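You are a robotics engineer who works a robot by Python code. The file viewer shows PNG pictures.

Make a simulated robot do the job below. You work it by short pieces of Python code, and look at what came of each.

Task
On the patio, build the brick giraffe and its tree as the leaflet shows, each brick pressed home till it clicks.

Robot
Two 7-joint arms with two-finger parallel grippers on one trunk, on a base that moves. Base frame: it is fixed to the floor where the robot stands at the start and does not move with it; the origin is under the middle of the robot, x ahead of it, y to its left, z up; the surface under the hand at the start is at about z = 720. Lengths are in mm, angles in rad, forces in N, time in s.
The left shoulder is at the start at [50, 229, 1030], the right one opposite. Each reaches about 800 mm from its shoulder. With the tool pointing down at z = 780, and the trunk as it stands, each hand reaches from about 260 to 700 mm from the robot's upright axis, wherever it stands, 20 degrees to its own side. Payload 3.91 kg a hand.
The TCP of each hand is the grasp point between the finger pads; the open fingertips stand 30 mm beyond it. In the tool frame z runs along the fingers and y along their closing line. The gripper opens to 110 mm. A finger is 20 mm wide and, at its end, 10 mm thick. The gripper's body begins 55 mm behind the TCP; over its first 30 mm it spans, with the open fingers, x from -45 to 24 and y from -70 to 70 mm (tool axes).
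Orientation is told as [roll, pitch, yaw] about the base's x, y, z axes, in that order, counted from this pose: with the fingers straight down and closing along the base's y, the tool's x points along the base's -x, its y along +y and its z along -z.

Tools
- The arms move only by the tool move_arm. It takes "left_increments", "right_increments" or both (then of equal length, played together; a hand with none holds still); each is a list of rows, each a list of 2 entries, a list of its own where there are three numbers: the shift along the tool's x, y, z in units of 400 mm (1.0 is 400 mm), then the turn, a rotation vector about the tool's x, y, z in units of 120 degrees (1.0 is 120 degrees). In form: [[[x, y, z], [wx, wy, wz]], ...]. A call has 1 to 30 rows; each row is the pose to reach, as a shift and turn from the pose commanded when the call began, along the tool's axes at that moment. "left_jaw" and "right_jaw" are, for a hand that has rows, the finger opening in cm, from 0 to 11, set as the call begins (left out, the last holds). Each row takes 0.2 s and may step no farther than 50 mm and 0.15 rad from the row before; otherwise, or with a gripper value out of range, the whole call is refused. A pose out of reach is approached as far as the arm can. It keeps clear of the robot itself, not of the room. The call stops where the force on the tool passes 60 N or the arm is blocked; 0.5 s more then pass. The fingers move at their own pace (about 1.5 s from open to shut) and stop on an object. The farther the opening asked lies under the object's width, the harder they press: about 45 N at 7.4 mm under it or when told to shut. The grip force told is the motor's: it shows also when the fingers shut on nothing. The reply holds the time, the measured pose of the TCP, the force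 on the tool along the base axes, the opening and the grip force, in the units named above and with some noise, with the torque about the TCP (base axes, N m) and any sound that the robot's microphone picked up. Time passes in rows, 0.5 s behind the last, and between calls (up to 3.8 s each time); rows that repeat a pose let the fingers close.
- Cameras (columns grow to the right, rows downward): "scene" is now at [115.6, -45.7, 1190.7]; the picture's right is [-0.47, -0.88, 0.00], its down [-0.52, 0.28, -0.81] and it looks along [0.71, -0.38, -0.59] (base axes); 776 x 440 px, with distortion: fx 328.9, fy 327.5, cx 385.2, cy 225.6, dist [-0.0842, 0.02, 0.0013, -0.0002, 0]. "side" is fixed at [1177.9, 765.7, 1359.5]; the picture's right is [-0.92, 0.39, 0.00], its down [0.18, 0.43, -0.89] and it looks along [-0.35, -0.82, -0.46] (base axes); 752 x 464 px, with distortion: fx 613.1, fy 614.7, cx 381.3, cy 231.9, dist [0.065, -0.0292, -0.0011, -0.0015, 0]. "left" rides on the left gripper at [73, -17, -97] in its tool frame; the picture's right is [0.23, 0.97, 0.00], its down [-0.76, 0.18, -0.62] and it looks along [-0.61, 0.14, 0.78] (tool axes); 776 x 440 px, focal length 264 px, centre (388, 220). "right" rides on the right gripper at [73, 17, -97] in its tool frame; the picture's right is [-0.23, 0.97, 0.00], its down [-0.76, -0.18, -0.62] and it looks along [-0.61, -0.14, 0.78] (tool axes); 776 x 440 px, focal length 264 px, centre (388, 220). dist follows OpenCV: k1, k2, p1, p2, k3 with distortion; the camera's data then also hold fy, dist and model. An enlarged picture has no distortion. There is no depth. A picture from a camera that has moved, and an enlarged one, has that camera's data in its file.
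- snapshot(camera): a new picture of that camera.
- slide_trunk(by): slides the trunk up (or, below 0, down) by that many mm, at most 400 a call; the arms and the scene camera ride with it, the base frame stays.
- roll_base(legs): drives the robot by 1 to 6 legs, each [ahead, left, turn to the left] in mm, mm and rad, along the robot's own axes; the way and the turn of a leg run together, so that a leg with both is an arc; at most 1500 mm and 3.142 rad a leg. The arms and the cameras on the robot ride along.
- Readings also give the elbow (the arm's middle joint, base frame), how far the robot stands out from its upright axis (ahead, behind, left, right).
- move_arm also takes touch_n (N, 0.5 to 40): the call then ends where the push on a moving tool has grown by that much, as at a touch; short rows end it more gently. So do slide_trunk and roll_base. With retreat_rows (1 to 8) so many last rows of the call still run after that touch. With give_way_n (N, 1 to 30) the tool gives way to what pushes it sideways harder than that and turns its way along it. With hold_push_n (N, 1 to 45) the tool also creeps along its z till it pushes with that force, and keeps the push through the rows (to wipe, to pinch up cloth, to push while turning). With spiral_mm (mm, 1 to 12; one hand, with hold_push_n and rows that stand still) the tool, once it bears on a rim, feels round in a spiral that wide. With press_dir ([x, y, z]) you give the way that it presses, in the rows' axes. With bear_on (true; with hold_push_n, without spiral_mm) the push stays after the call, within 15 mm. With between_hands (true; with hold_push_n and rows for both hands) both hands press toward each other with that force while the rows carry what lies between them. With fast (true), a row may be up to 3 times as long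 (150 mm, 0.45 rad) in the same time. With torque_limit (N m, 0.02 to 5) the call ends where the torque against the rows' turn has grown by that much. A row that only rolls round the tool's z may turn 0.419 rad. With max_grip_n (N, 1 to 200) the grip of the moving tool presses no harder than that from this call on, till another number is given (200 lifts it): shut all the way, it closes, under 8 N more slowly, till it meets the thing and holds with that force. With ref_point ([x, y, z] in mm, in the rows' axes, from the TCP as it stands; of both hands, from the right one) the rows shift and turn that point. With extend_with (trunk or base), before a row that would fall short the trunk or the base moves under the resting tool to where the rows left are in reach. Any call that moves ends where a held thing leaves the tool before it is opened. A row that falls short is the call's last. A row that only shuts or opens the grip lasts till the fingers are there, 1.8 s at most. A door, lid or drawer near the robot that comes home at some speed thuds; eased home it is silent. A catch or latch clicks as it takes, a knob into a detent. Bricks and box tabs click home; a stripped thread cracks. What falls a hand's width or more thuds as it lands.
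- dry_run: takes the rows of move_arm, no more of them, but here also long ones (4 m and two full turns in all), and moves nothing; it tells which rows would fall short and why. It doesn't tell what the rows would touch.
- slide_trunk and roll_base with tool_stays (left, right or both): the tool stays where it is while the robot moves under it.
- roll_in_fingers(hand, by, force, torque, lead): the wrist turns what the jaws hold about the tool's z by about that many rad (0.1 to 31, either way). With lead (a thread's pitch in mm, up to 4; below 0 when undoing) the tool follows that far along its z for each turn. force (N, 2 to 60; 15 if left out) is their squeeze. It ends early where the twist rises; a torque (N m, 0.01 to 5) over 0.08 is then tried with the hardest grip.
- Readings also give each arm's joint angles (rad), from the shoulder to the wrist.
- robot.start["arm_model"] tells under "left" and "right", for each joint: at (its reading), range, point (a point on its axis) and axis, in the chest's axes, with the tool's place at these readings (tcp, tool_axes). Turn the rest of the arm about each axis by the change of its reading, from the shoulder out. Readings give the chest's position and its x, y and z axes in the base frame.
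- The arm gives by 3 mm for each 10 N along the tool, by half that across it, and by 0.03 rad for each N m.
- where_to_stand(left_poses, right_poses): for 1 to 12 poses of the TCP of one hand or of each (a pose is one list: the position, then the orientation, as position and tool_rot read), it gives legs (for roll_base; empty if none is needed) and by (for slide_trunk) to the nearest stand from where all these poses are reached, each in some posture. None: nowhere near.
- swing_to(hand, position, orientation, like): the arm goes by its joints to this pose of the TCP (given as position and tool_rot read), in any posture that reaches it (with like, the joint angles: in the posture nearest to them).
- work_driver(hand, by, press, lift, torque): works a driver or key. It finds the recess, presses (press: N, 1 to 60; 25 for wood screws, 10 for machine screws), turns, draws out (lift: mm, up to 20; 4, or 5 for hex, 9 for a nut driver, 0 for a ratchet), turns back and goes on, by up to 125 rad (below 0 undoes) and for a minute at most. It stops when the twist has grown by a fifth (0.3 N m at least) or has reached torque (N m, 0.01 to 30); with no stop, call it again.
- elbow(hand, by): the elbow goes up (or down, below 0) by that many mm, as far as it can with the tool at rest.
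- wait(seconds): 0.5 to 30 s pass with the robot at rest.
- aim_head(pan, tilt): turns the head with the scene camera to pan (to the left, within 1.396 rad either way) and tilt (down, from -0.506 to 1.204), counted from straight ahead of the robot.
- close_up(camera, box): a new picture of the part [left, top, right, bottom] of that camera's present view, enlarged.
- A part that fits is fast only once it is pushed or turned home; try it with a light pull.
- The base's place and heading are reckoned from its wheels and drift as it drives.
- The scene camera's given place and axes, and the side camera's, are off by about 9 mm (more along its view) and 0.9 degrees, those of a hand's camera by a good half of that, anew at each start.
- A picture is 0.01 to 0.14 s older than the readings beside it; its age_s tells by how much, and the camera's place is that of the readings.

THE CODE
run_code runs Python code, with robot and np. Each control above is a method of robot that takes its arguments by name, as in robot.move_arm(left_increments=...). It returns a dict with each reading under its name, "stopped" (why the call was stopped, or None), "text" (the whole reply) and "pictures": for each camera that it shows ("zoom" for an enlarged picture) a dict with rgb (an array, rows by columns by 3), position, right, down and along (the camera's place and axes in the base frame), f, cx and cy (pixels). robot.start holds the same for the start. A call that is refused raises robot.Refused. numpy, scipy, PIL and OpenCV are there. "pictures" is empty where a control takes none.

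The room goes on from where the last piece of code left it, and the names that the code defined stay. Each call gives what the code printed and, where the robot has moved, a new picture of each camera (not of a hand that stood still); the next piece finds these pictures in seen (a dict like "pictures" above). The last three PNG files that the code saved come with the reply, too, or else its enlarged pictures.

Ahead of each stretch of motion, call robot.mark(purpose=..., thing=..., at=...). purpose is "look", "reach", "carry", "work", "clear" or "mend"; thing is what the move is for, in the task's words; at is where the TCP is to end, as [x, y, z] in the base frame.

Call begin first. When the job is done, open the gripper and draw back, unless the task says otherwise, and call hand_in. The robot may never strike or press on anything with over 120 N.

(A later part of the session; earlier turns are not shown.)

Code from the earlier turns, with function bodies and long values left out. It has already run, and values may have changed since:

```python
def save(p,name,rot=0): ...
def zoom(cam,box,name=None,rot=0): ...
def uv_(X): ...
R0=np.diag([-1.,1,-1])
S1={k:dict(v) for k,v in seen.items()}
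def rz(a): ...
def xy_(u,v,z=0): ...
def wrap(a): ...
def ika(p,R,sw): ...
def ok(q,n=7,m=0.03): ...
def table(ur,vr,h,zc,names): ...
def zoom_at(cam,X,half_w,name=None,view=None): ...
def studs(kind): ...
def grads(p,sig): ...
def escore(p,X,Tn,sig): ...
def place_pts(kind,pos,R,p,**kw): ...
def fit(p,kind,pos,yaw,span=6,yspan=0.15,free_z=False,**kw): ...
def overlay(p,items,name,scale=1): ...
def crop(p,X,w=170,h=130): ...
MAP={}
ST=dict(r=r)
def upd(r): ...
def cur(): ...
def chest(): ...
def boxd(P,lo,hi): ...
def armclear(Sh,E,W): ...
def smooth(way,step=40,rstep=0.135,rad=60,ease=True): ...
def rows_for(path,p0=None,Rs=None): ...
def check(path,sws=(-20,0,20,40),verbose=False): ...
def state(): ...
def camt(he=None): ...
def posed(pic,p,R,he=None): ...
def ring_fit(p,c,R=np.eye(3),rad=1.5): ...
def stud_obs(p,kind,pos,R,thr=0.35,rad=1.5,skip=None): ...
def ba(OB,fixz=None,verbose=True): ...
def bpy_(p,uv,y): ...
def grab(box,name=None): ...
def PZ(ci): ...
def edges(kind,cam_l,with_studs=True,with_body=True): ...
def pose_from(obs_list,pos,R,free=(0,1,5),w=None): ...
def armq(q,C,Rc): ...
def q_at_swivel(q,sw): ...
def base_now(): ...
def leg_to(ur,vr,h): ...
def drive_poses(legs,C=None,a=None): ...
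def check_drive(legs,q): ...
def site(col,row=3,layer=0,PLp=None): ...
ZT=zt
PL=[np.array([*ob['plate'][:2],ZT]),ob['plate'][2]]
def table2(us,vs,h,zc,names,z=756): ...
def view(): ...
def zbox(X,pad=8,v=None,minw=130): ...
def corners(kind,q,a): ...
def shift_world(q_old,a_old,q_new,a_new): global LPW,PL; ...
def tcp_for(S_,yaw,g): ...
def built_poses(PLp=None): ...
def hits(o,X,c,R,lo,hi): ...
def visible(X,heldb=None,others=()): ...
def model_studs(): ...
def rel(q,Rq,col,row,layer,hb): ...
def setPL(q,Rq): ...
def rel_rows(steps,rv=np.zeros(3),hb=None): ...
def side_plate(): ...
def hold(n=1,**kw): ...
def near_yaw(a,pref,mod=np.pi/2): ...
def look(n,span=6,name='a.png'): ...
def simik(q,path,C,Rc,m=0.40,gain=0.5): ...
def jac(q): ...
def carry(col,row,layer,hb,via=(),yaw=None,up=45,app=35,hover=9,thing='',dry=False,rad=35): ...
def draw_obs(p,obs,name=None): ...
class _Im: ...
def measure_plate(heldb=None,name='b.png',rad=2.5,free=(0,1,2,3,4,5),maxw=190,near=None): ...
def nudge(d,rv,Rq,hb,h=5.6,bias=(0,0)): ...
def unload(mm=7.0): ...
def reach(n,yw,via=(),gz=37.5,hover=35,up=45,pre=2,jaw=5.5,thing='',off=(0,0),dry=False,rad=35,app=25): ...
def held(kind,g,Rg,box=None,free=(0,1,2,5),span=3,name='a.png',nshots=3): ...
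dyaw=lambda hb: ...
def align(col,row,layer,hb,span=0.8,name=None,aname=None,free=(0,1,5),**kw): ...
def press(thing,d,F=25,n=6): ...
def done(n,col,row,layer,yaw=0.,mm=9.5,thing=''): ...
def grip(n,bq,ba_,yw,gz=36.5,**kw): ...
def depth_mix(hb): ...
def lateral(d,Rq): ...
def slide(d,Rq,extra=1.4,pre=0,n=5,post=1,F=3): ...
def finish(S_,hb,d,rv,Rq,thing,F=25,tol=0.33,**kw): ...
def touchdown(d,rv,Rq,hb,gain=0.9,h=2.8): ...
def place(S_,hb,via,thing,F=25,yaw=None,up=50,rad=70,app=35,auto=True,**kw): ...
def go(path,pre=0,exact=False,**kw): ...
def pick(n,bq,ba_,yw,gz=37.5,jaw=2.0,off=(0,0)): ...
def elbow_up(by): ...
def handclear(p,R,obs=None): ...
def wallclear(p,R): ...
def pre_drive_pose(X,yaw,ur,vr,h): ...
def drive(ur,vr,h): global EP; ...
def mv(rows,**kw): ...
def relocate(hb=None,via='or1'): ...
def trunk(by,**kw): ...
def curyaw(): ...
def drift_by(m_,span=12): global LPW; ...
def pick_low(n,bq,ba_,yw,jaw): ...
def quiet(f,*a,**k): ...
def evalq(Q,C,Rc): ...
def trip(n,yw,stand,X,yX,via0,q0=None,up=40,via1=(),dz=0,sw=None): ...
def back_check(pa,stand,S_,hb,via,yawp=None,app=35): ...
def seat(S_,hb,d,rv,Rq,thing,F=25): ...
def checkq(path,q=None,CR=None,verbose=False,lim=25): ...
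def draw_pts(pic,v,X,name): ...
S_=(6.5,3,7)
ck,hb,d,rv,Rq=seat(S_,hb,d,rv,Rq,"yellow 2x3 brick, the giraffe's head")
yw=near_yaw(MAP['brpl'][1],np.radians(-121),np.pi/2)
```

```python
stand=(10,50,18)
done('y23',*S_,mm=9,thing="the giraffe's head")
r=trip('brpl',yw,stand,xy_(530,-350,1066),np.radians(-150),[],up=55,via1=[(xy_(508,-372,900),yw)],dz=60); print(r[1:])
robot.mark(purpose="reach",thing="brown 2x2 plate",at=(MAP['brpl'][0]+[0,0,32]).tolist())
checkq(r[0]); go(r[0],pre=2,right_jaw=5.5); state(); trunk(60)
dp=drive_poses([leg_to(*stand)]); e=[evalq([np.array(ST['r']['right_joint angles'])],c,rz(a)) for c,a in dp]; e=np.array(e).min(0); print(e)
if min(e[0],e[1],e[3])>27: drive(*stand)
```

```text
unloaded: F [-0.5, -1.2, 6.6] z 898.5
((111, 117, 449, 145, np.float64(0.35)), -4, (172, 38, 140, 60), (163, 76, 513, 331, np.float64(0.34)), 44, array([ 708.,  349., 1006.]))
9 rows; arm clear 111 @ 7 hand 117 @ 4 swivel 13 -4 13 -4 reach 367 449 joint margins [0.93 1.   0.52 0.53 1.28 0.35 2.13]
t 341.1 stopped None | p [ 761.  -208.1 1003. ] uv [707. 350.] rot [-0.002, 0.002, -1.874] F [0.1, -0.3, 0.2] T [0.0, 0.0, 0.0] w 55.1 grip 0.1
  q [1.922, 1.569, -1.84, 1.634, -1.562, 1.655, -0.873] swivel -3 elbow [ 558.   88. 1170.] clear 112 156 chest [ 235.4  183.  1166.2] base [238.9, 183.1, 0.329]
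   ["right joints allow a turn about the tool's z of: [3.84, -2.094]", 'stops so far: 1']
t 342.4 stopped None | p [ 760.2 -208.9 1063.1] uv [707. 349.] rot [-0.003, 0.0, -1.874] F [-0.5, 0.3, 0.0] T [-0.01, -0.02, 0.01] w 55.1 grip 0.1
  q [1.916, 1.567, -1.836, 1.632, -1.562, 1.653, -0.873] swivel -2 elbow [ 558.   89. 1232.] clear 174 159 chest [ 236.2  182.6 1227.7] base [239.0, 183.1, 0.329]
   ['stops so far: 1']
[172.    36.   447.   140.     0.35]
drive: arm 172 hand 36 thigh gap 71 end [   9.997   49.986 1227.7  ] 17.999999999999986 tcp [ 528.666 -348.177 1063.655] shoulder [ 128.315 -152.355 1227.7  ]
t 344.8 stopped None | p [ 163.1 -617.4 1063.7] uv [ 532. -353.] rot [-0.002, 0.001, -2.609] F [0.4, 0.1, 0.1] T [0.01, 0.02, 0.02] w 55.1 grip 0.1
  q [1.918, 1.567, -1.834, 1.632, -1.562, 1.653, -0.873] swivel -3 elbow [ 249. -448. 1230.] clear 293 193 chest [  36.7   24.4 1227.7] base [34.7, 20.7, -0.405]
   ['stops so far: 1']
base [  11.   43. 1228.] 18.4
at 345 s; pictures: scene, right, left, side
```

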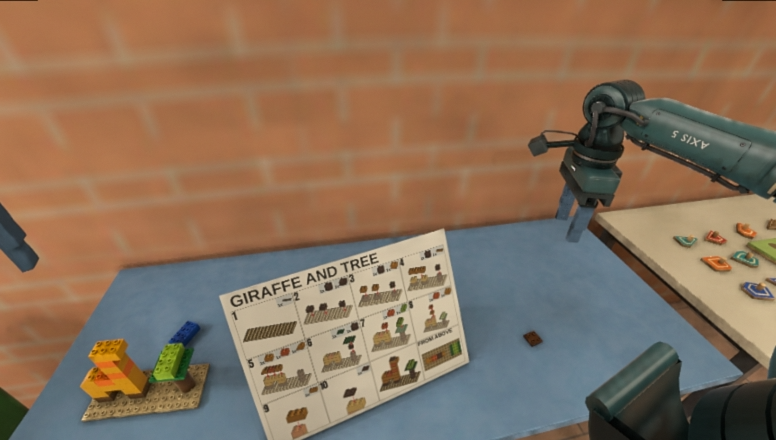

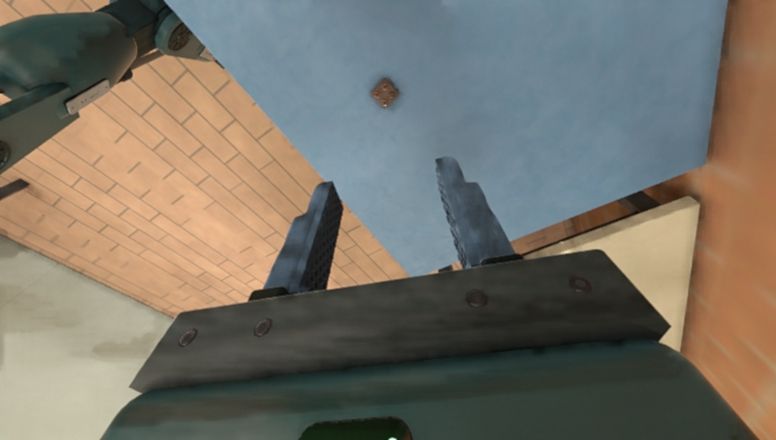

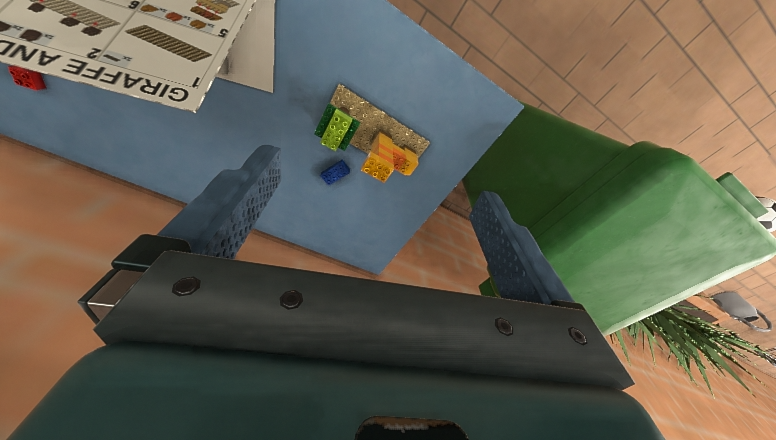

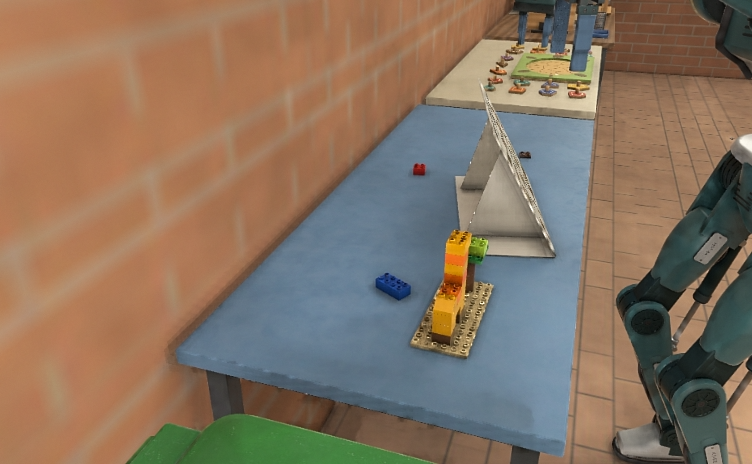

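```python
q2,a2=look('brpl',span=22,name='c.png')
if abs(q2[2]-ZT)<4 and abs(wrap(a2-MAP['brpl'][1]))<0.1:
    shift_world(MAP['brpl'][0],MAP['brpl'][1],q2,MAP['brpl'][1]); PL[0][2]=ZT; MAP['brpl']=(MAP['brpl'][0],a2)
    yw=near_yaw(a2,np.radians(-121),np.pi/2)
    reach('brpl',yw,via=[(MAP['brpl'][0]+[0,0,190],yw)],gz=32,hover=33,up=0,pre=0,jaw=5.0,thing="brown 2x2 plate",rad=60)
    bq,ba_=look('brpl')
```

```text
brpl off map [  8.8 -15.6   0.5] 1.5 score 0.65 n 4 rms 0.07
10 rows; arm clear 162 @ 9 hand 74 @ 9 swivel -1 -1 45 45 reach 445 527 joint margins [1.08 0.97 0.37 0.87 1.28 0.41 1.43]
t 347.1 stopped None | p [ 140.1 -622.5  782.2] uv [ 518. -372.] rot [0.0, 0.003, -2.086] F [0.3, 0.1, 0.5] T [0.02, 0.02, -0.01] w 50.3 grip 0.1
  q [1.276, 1.297, -2.108, 1.302, -1.395, 0.757, -1.51] swivel 38 elbow [ 311. -408. 1185.] clear 173 84 chest [  35.4   23.4 1226.9] base [34.3, 20.5, -0.407]
   ["right joints allow a turn about the tool's z of: [4.538, -1.396]", 'stops so far: 1']
brpl off map [-0.1 -1.2 -0. ] -0.3 score 0.68 n 4 rms 0.23
at 347 s; pictures: scene, right, side, c.png, a.png
```

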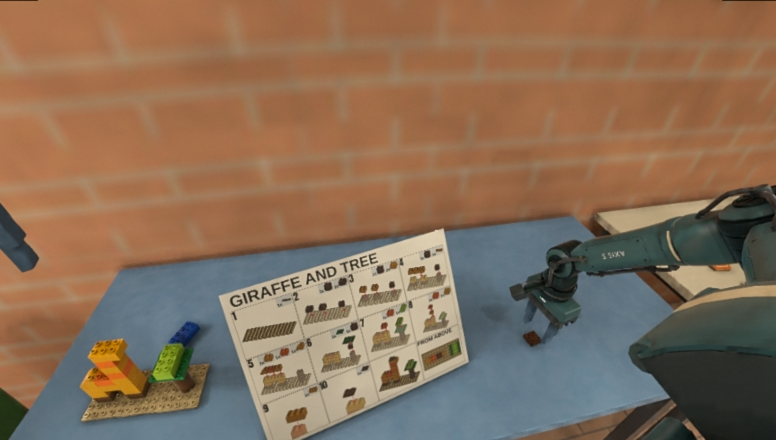

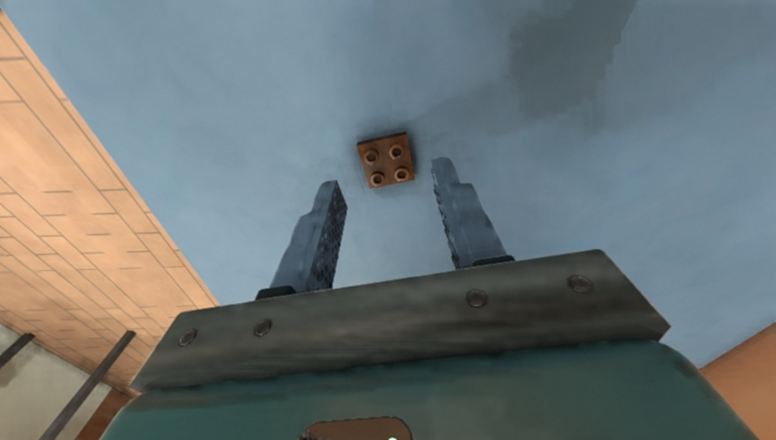

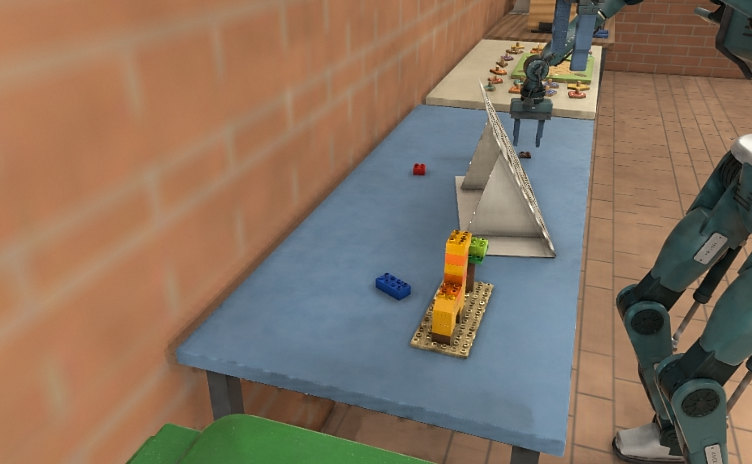

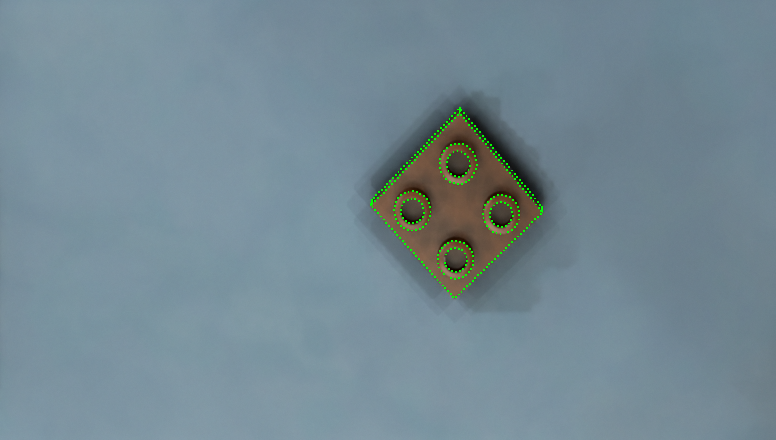

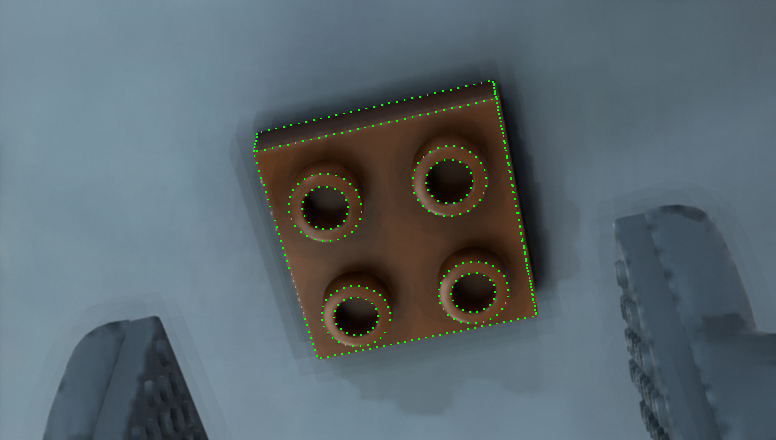

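```python
yw=near_yaw(ba_,yw,np.pi/2); pick_low('brpl',bq,ba_,yw,2.0)
p,R=cur(); g,Rg,_=held('p22',np.r_[(R.T@(bq-p))[:2],31.1],R0.T@rz(ba_-yw),span=2.5); print(ST['cp'],p)
```

```text
11 rows; arm clear 160 @ 10 hand 74 @ 9 swivel 39 39 44 44 reach 513 530 joint margins [1.71 1.29 0.45 1.14 1.48 1.26 1.44]
t 349.9 stopped stopped in row 10 (right hand): the force on the tool changed by as much as was asked; the commanded pose now lies on the row's line, as far along as the tool got | p [ 141.  -620.7  749.7] uv [ 518. -371.] rot [0.002, 0.002, -2.092] F [0.1, 0.7, 0.4] T [0.01, 0.02, 0.02] w 50.3 grip 0.0
  q [1.171, 1.215, -2.098, 1.203, -1.321, 0.682, -1.548] swivel 42 elbow [ 321. -397. 1170.] clear 161 74 chest [  35.5   23.5 1226.8] base [34.3, 20.5, -0.407]
   ["right joints allow a turn about the tool's z of: [4.538, -1.396]", 'stops so far: 1', "stopped in row 10 (right hand): the force on the tool changed by as much as was asked; the commanded pose now lies on the row's line, as far along as the tool got"]
brick underside in tool [-1.9  0.5 31.3]
held [-1.14  0.34 31.36] rpy [ 0.    0.   90.01] n 4 rms 0.33
[ 141.  -620.7  749.7] [ 141.  -620.7  749.7]
at 350 s; pictures: scene, right, side, a.png
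```

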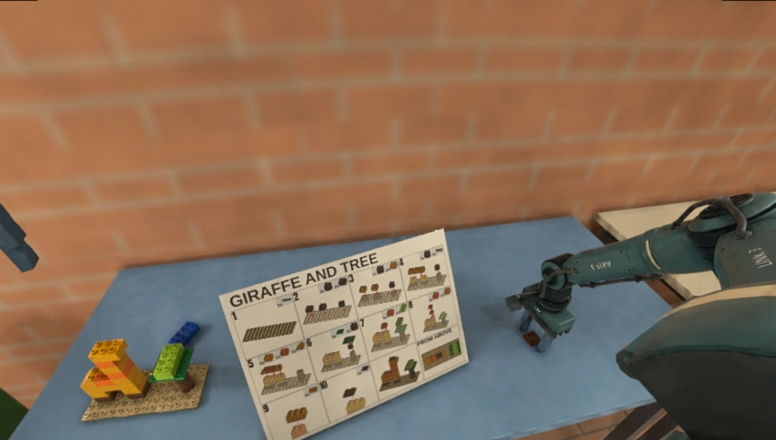

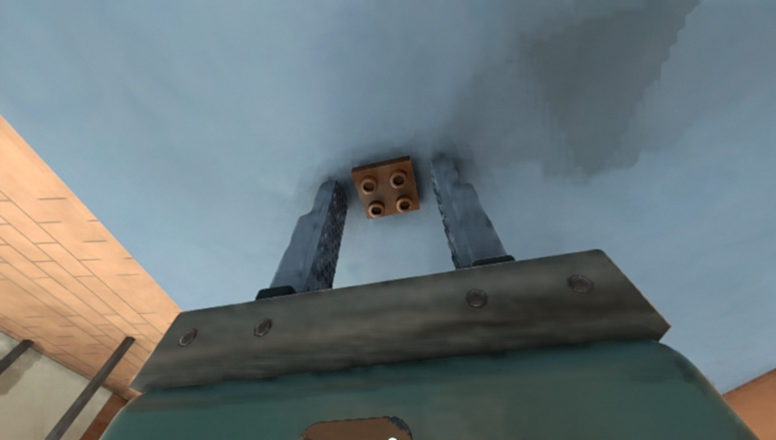

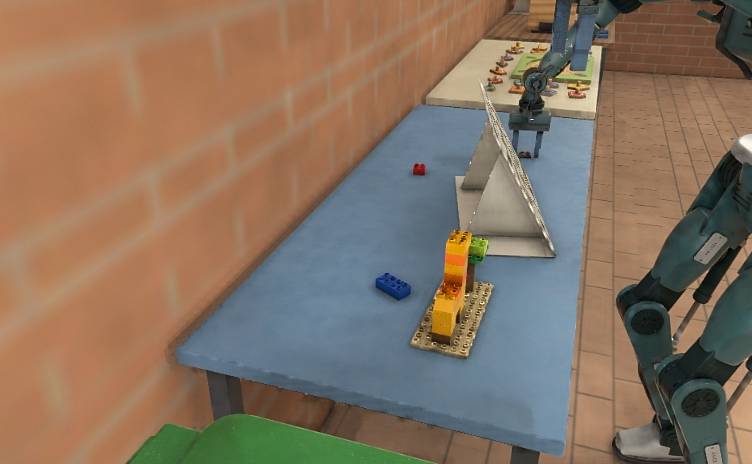

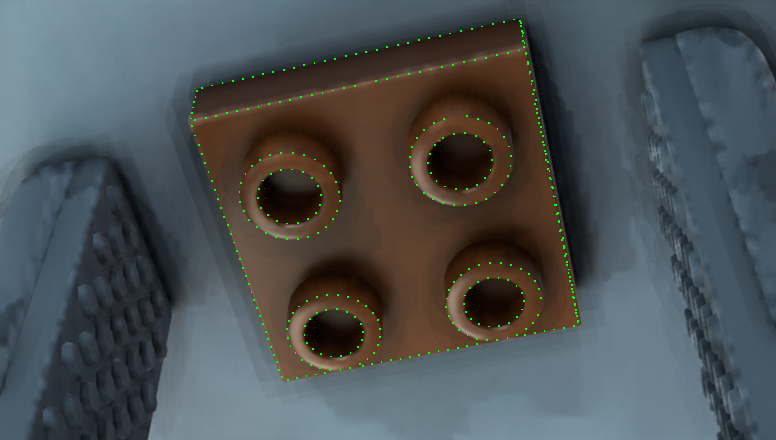

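```python
hold(1,right_jaw=2.0); state()
g,Rg,_=held('p22',g,Rg,span=2.0); hb=('p22',g,Rg); S_=(6,3,8); A=(50,285,60.7); p0=cur()[0]
pa=smooth([(p0,curyaw()),(p0+[0,0,110],curyaw()),(xy_(535,-355,1070),np.radians(-160))],rad=60)
back_check(pa,A,S_,hb,[(xy_(600,450,1000),PL[1]-np.pi)]); print(len(pa))
```

```text
t 350.7 stopped None | p [ 141.  -620.7  749.7] uv [ 518. -371.] rot [0.002, 0.002, -2.092] F [-0.1, -0.1, 0.1] T [-0.01, 0.02, -0.01] w 30.5 grip 45.0
  q [1.171, 1.215, -2.098, 1.203, -1.321, 0.682, -1.548] swivel 42 elbow [ 321. -397. 1170.] clear 161 74 chest [  35.5   23.4 1226.9] base [34.3, 20.5, -0.407]
   ["right joints allow a turn about the tool's z of: [4.538, -1.396]", 'stops so far: 1']
held [-0.96  0.26 31.17] rpy [ 0.    0.   89.89] n 4 rms 0.63
lift (166, 78, 516, 318, np.float64(0.34)) drive (172, 42, 147, 58) after drive tcp [ 704.  345. 1070.] -118 carry (144, 135, 442, 165, np.float64(0.36)) swivel 14
10
at 351 s; pictures: scene, right, side, a.png
```

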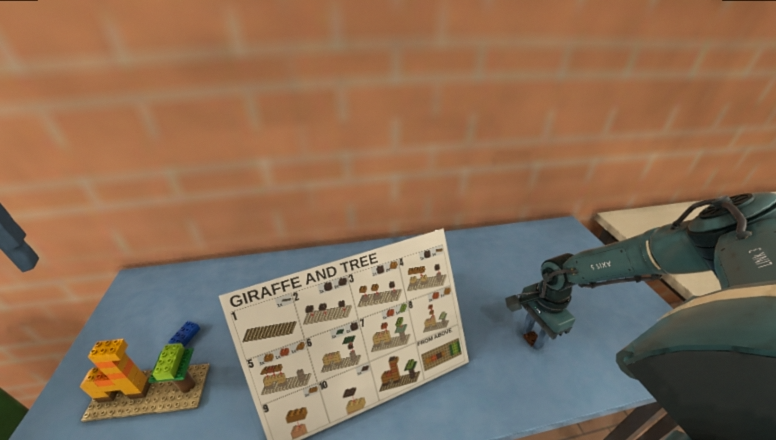

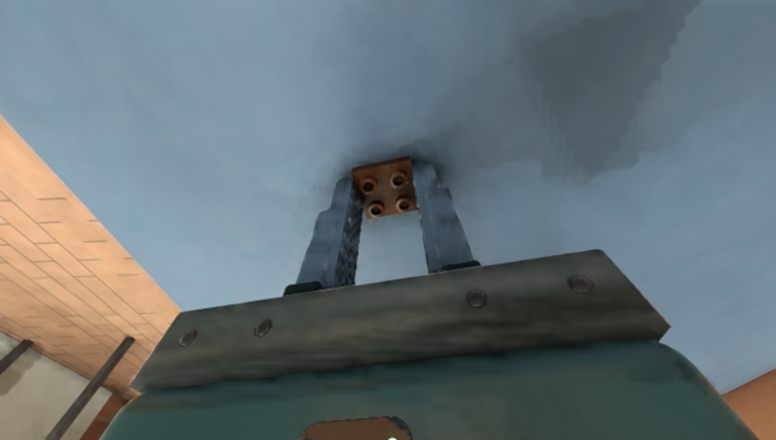

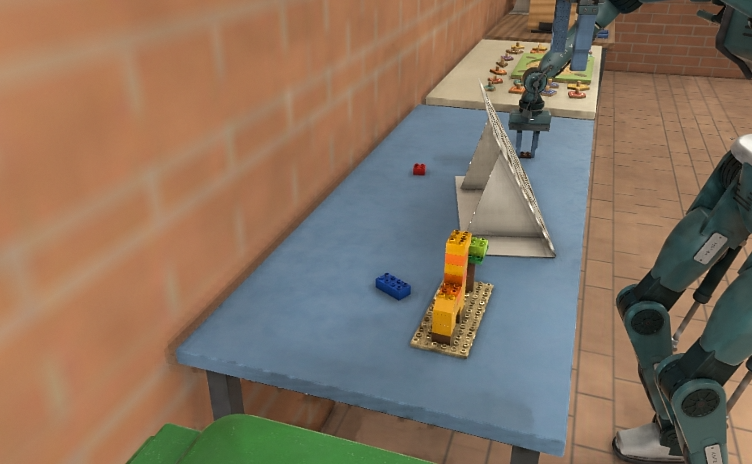

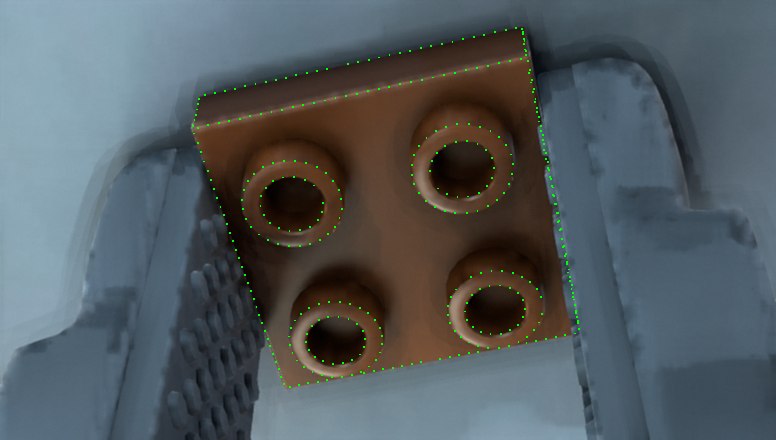

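```python
pa=smooth([(p0,curyaw()),(p0+[0,0,110],curyaw()),(xy_(535,-355,1070),np.radians(-173))],rad=60)
robot.mark(purpose="carry",thing="brown 2x2 plate to the giraffe's head",at=tcp_for(site(*S_),PL[1]-np.pi,hb[1]).tolist())
checkq(pa); go(pa); state()
dp=drive_poses([leg_to(*A)]); e=[evalq([np.array(ST['r']['right_joint angles'])],c,rz(a)) for c,a in dp]; e=np.array(e).min(0); print(e)
if min(e[0],e[1],e[3])>27 and ST['r']['right_gripper_width']>28:
    drive(*A)
    q2,a2=look('blue',span=24,name='c.png')
```

```text
11 rows; arm clear 167 @ 0 hand 78 @ 0 swivel 40 -4 40 -4 reach 447 515 joint margins [1.14 0.99 0.46 0.88 1.28 0.34 1.49]
t 353.3 stopped None | p [ 162.6 -620.3 1071.4] uv [ 533. -356.] rot [-0.001, -0.004, -3.022] F [-0.1, 0.7, -1.0] T [-0.02, -0.01, 0.0] w 30.5 grip 44.9
  q [1.707, 1.559, -1.6, 1.618, -1.566, 1.681, -0.468] swivel -4 elbow [ 250. -447. 1230.] clear 300 200 chest [  35.5   23.5 1226.9] base [34.3, 20.5, -0.407]
   ["right joints allow a turn about the tool's z of: [3.316, -2.443]", 'stops so far: 1']
[172.    44.   450.   148.     0.33]
drive: arm 172 hand 44 thigh gap 74 end [  50.002  285.014 1226.9  ] 60.69999999999999 tcp [ 704.09   344.31  1071.572] shoulder [ 274.175  216.549 1226.9  ]
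t 356.1 stopped None | p [ 770.4 -192.  1070.8] uv [704. 368.] rot [0.001, -0.002, -2.25] F [0.6, -0.6, -0.5] T [-0.03, -0.01, 0.01] w 30.5 grip 45.1
  q [1.707, 1.559, -1.602, 1.616, -1.566, 1.677, -0.469] swivel -3 elbow [ 566.  101. 1234.] clear 176 158 chest [ 230.1  181.1 1228. ] base [230.1, 178.3, 0.365]
   ['stops so far: 1']
base [  52.  288. 1228.] 62.4
blue off map [-6.8 13.9 -0.4] 1.5 score 0.67 n 8 rms 0.17
at 356 s; pictures: scene, right, left, side, c.png
```

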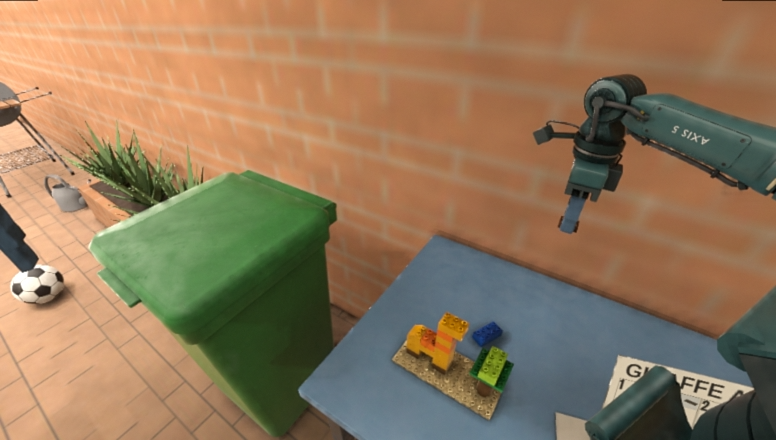

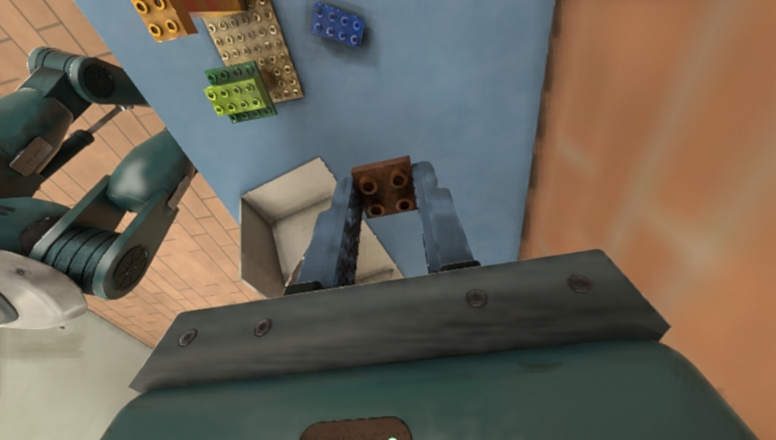

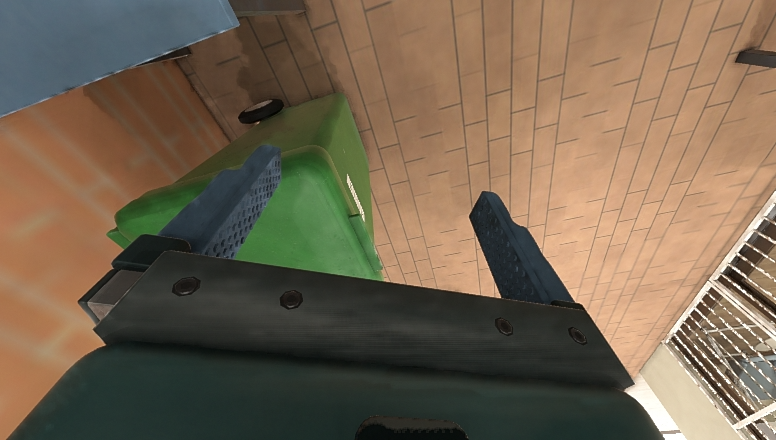

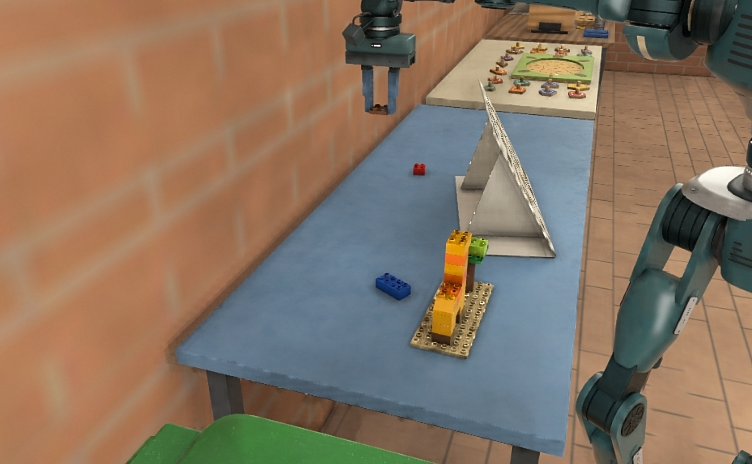

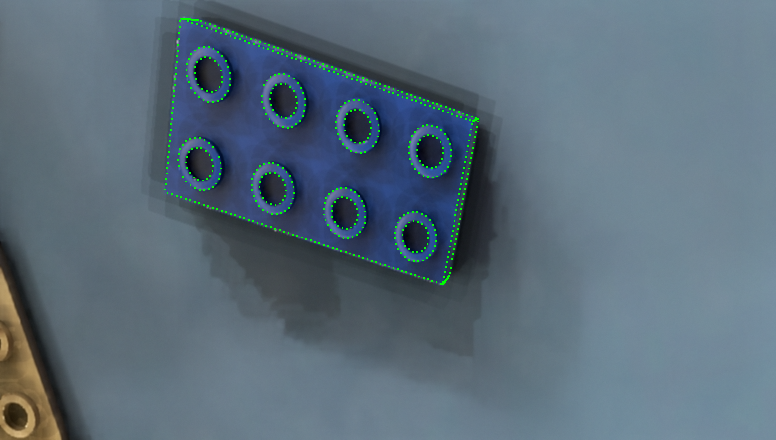

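```python
shift_world(MAP['blue'][0],MAP['blue'][1],q2,MAP['blue'][1]); PL[0][2]=ZT
q,Rq,OL,pics=measure_plate(hb,name='c.png',rad=4,maxw=130,free=(0,1,5))
if sum(len(o) for _,o in OL)>25 and np.linalg.norm(q-PL[0])<5:
    setPL(q,Rq)
    ck,hb,d,rv,Rq=place(S_,hb,[(xy_(590,460,1010),PL[1]-np.pi)],"brown 2x2 plate onto the giraffe's head",up=0,auto=False,rad=70)
```

```text
plate moved [-1.32  1.51  0.52] yaw 0.27 tilt [0. 0.] n 121 rms 0.84 {17: (2, [-0.32, -0.1]), 12: (23, [-0.1, -0.14]), 13: (24, [-0.18, -0.13])}
11 rows; arm clear 141 @ 10 hand 156 @ 1 swivel -3 -3 11 11 reach 374 440 joint margins [1.27 1.02 0.76 0.56 1.1  0.36 2.59]
t 359.1 stopped None | p [717.8  19.6 920.2] uv [524. 491.] rot [0.0, -0.003, -2.294] F [0.8, 0.3, 0.5] T [0.01, 0.01, 0.0] w 30.5 grip 45.7
  q [1.405, 1.194, -1.761, 1.934, -1.756, 1.276, 0.29] swivel 9 elbow [ 586.  213. 1200.] clear 143 185 chest [ 230.2  180.9 1228.3] base [230.3, 178.5, 0.367]
   ["right joints allow a turn about the tool's z of: [2.618, -3.316]", 'stops so far: 1']
held [-0.75  0.27 31.03] rpy [ 0.    0.   89.99] n 4 rms 0.39
held [-0.79  0.27 31.1 ] rpy [ 0.    0.   89.93] n 4 rms 0.42
plate moved [-1.12 -0.13  0.56] yaw -0.09 tilt [ 0.07 -0.04] n 39 rms 0.48 {8: (5, [0.03, 0.06]), 10: (2, [-0.03, 0.07]), 13: (4, [-0.09, -0.32])}
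to site (plate axes) [ -0.22   0.02 -10.09] turn left (deg, plate axes) [ 0.07 -0.21 -0.4 ]
at 359 s; pictures: scene, right, side, c.png, a.png, b.png
```

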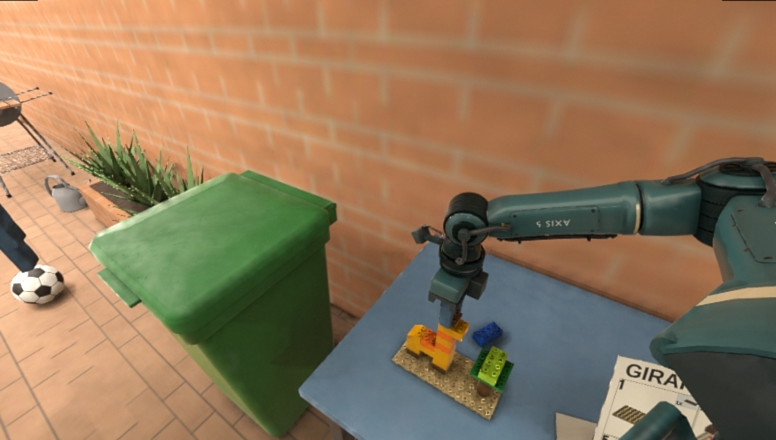

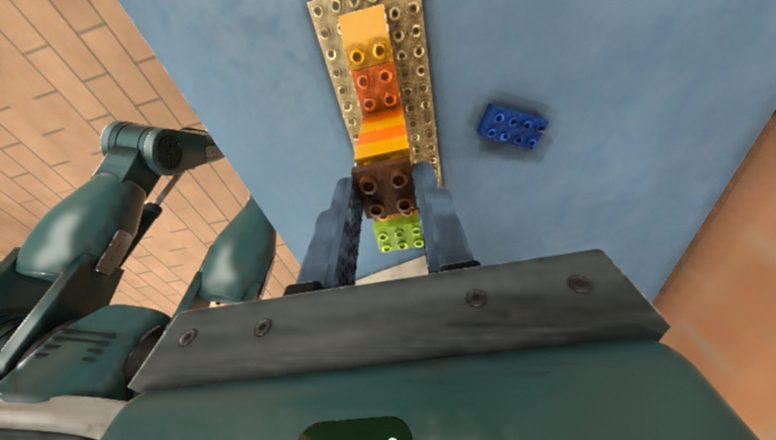

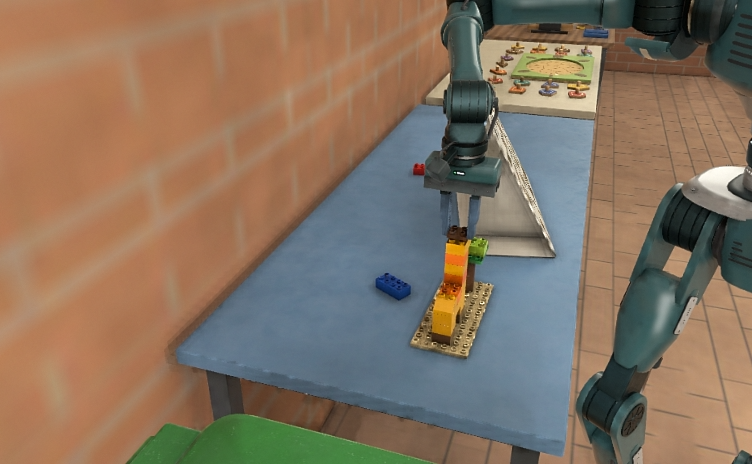

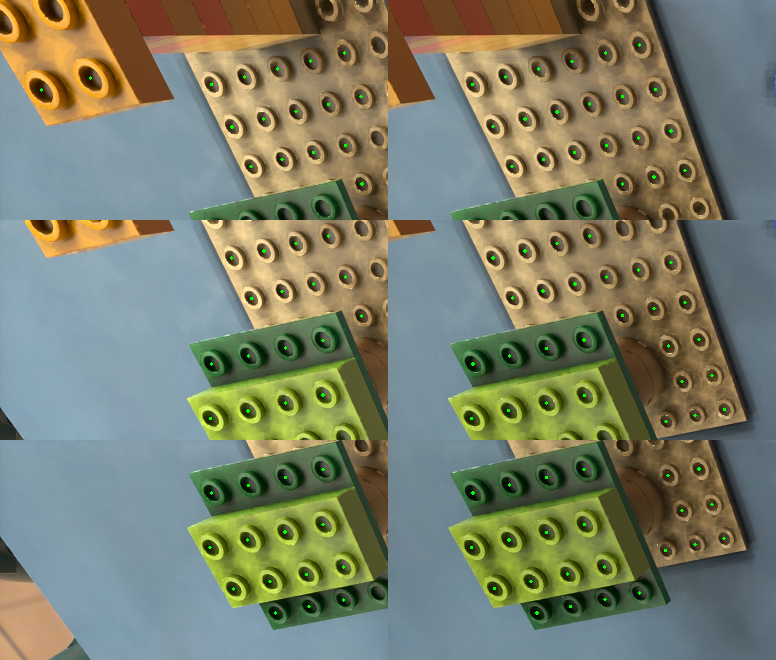

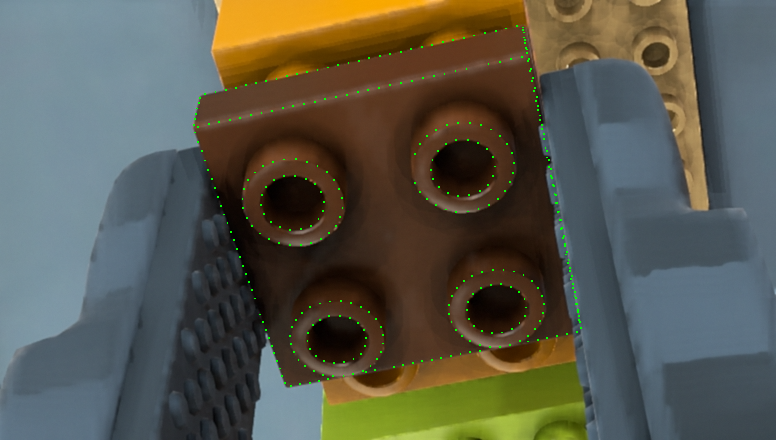

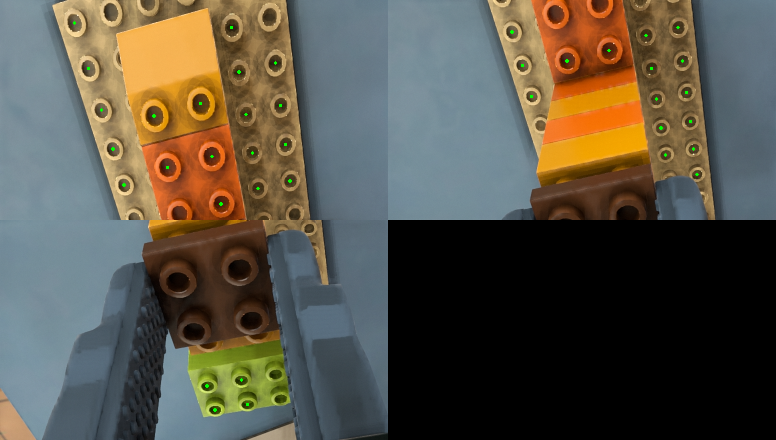

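```python
ck,hb,d,rv,Rq=seat(S_,hb,d,rv,Rq,"brown 2x2 plate on the giraffe's head")
```

```text
t 360.2 stopped None | p [718.5  20.  913. ] uv [524. 492.] rot [0.0, -0.001, -2.302] F [-0.2, -0.7, 4.4] T [0.03, 0.03, 0.03] w 30.5 grip 45.0
  q [1.393, 1.187, -1.765, 1.922, -1.763, 1.26, 0.295] swivel 10 elbow [ 590.  215. 1201.] clear 142 185 chest [ 229.7  181.  1228.4] base [230.3, 178.5, 0.367]
   ["right joints allow a turn about the tool's z of: [2.618, -3.316]", 'stops so far: 1']
held [-0.78  0.27 31.1 ] rpy [ 0.    0.   89.97] n 4 rms 0.37
plate moved [ 0.07  0.37 -0.86] yaw 0.05 tilt [ 0.01 -0.06] n 56 rms 0.44 {8: (6, [0.05, 0.03]), 10: (3, [-0.06, 0.04]), 13: (5, [-0.11, -0.29]), 17: (2, [-0.03, 0.04])}
to site (plate axes) [-0.78  0.66 -4.31] turn left (deg, plate axes) [ 0.01 -0.12  0.06]
t 361.6 stopped None | p [717.2  18.8 913.4] uv [524. 490.] rot [0.0, -0.001, -2.302] F [1.9, 0.1, 2.4] T [0.02, -0.06, 0.04] w 30.5 grip 45.6
  q [1.389, 1.194, -1.766, 1.932, -1.77, 1.258, 0.3] swivel 9 elbow [ 587.  212. 1198.] clear 139 184 chest [ 230.   181.1 1228.4] base [230.3, 178.5, 0.367]
   ["right joints allow a turn about the tool's z of: [2.618, -3.316]", 'stops so far: 1']
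held [-0.78  0.27 31.1 ] rpy [ 0.    0.   90.01] n 4 rms 0.44
plate moved [-0.4  -0.76  0.41] yaw -0.12 tilt [ 0.11 -0.05] n 51 rms 0.43 {8: (6, [0.04, 0.07]), 10: (2, [-0.07, 0.04]), 13: (5, [-0.09, -0.25])}
to site (plate axes) [ 0.16 -0.02 -3.44] turn left (deg, plate axes) [ 0.11 -0.11 -0.1 ]
t 363.0 stopped None | p [716.9  19.4 909.9] uv [523. 490.] rot [0.002, 0.002, -2.302] F [-1.5, -2.6, 25.3] T [0.02, 0.08, 0.02] w 30.5 grip 45.4
  q [1.377, 1.187, -1.765, 1.92, -1.775, 1.246, 0.298] swivel 9 elbow [ 586.  213. 1198.] clear 138 184 chest [ 227.8  181.9 1228.1] base [230.3, 178.5, 0.367]
   ["right joints allow a turn about the tool's z of: [2.618, -3.316]", 'heard: click', 'stops so far: 1']
held [-0.78  0.26 31.1 ] rpy [ 0.    0.   89.93] n 4 rms 0.46
plate moved [-0.02 -0.11  0.39] yaw 0.03 tilt [-0.09 -0.01] n 55 rms 0.56 {8: (6, [-0.02, 0.03]), 10: (3, [-0.0, 0.02]), 13: (4, [-0.24, -0.5]), 17: (2, [0.14, 0.01])}
to site (plate axes) [-0.14 -0.06  0.03] turn left (deg, plate axes) [0.02 0.1  0.  ]
CLICK
at 363 s; pictures: scene, right, side, a.png, c.png
```

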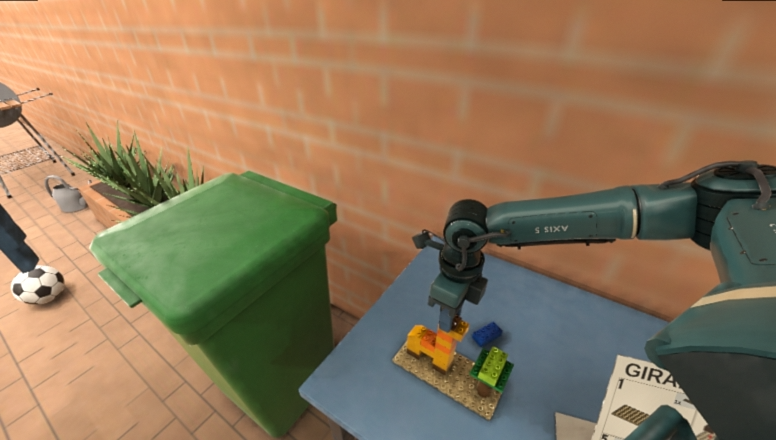

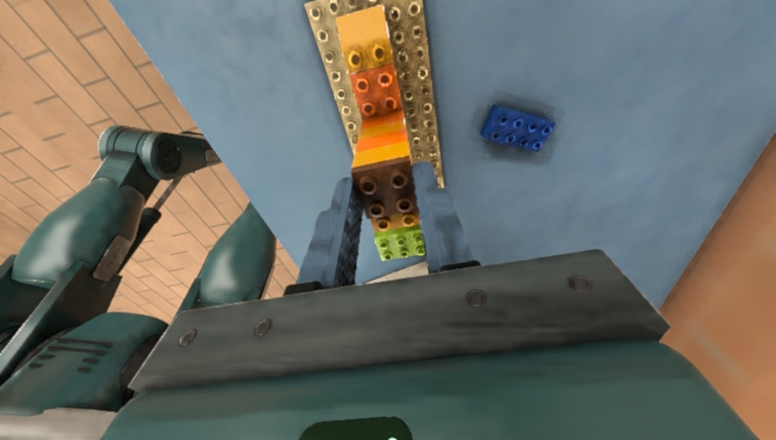

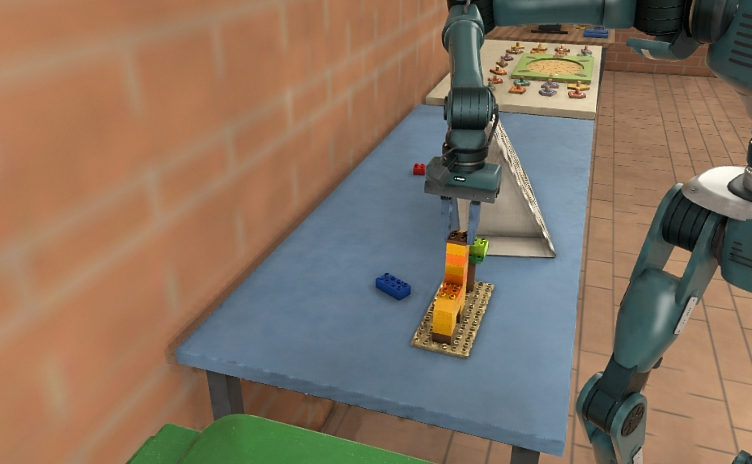

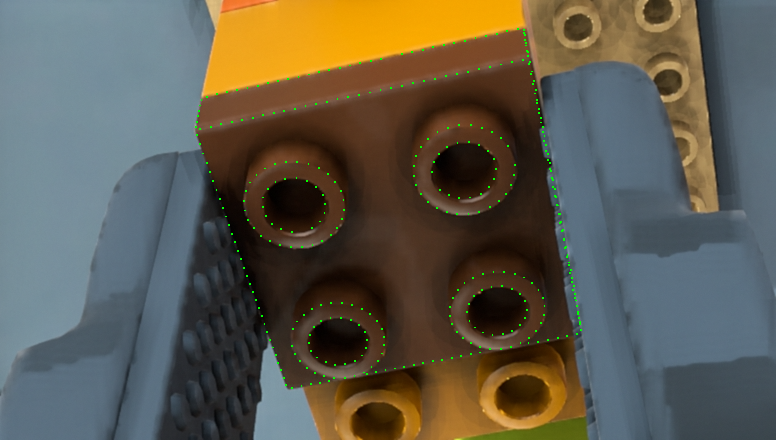

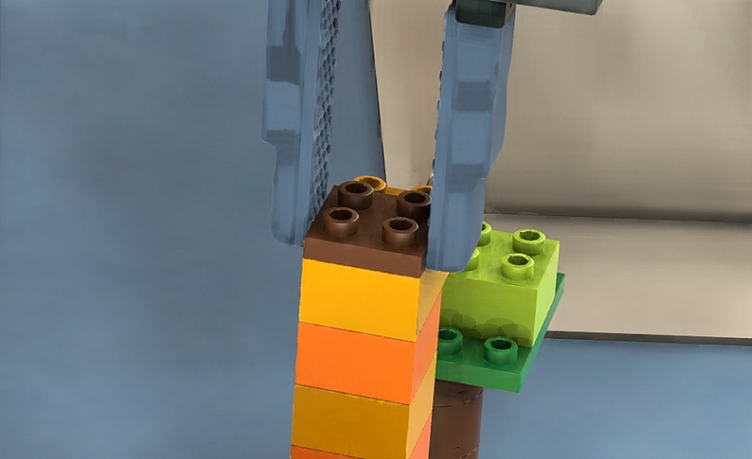

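```python
done('brpl',*S_,mm=9.5,thing="brown plate on the giraffe's head")
p0=cur()[0]; y0=curyaw(); E_=xy_(620,490,1030)
path=smooth([(p0,y0),(p0+[0,0,65],y0),(E_,y0)],rad=45); checkq(path)
robot.mark(purpose="clear",thing="the finished giraffe and tree",at=E_.tolist())
go(path,pre=3,right_jaw=8.0); state()
zoom_at('side',site(7,3,4)+[0,-13,0],150,'a.png',S1['side'])
z=zoom('scene',[340,300,570,430]); save(z['rgb'],'b.png')
z=zoom('right',[150,0,520,210]); save(z['rgb'],'c.png')
```

```text
unloaded: F [1.3, 0.3, 2.0] z 910.1
6 rows; arm clear 147 @ 0 hand 184 @ 0 swivel 8 2 8 2 reach 371 432 joint margins [1.37 1.29 0.82 0.54 1.12 0.47 2.71]
t 366.7 stopped None | p [ 791.5  -47.4 1030.3] uv [623. 490.] rot [-0.001, 0.0, -2.303] F [-0.7, -0.3, -1.1] T [0.02, 0.0, -0.01] w 79.9 grip 0.0
  q [1.564, 1.272, -1.585, 1.7, -1.574, 1.55, -0.047] swivel 1 elbow [ 585.  191. 1227.] clear 175 211 chest [ 230.3  181.5 1227. ] base [230.3, 178.5, 0.367]
   ["right joints allow a turn about the tool's z of: [2.967, -2.967]", 'stops so far: 1']
at 367 s; pictures: scene, right, side, a.png, b.png, c.png
```

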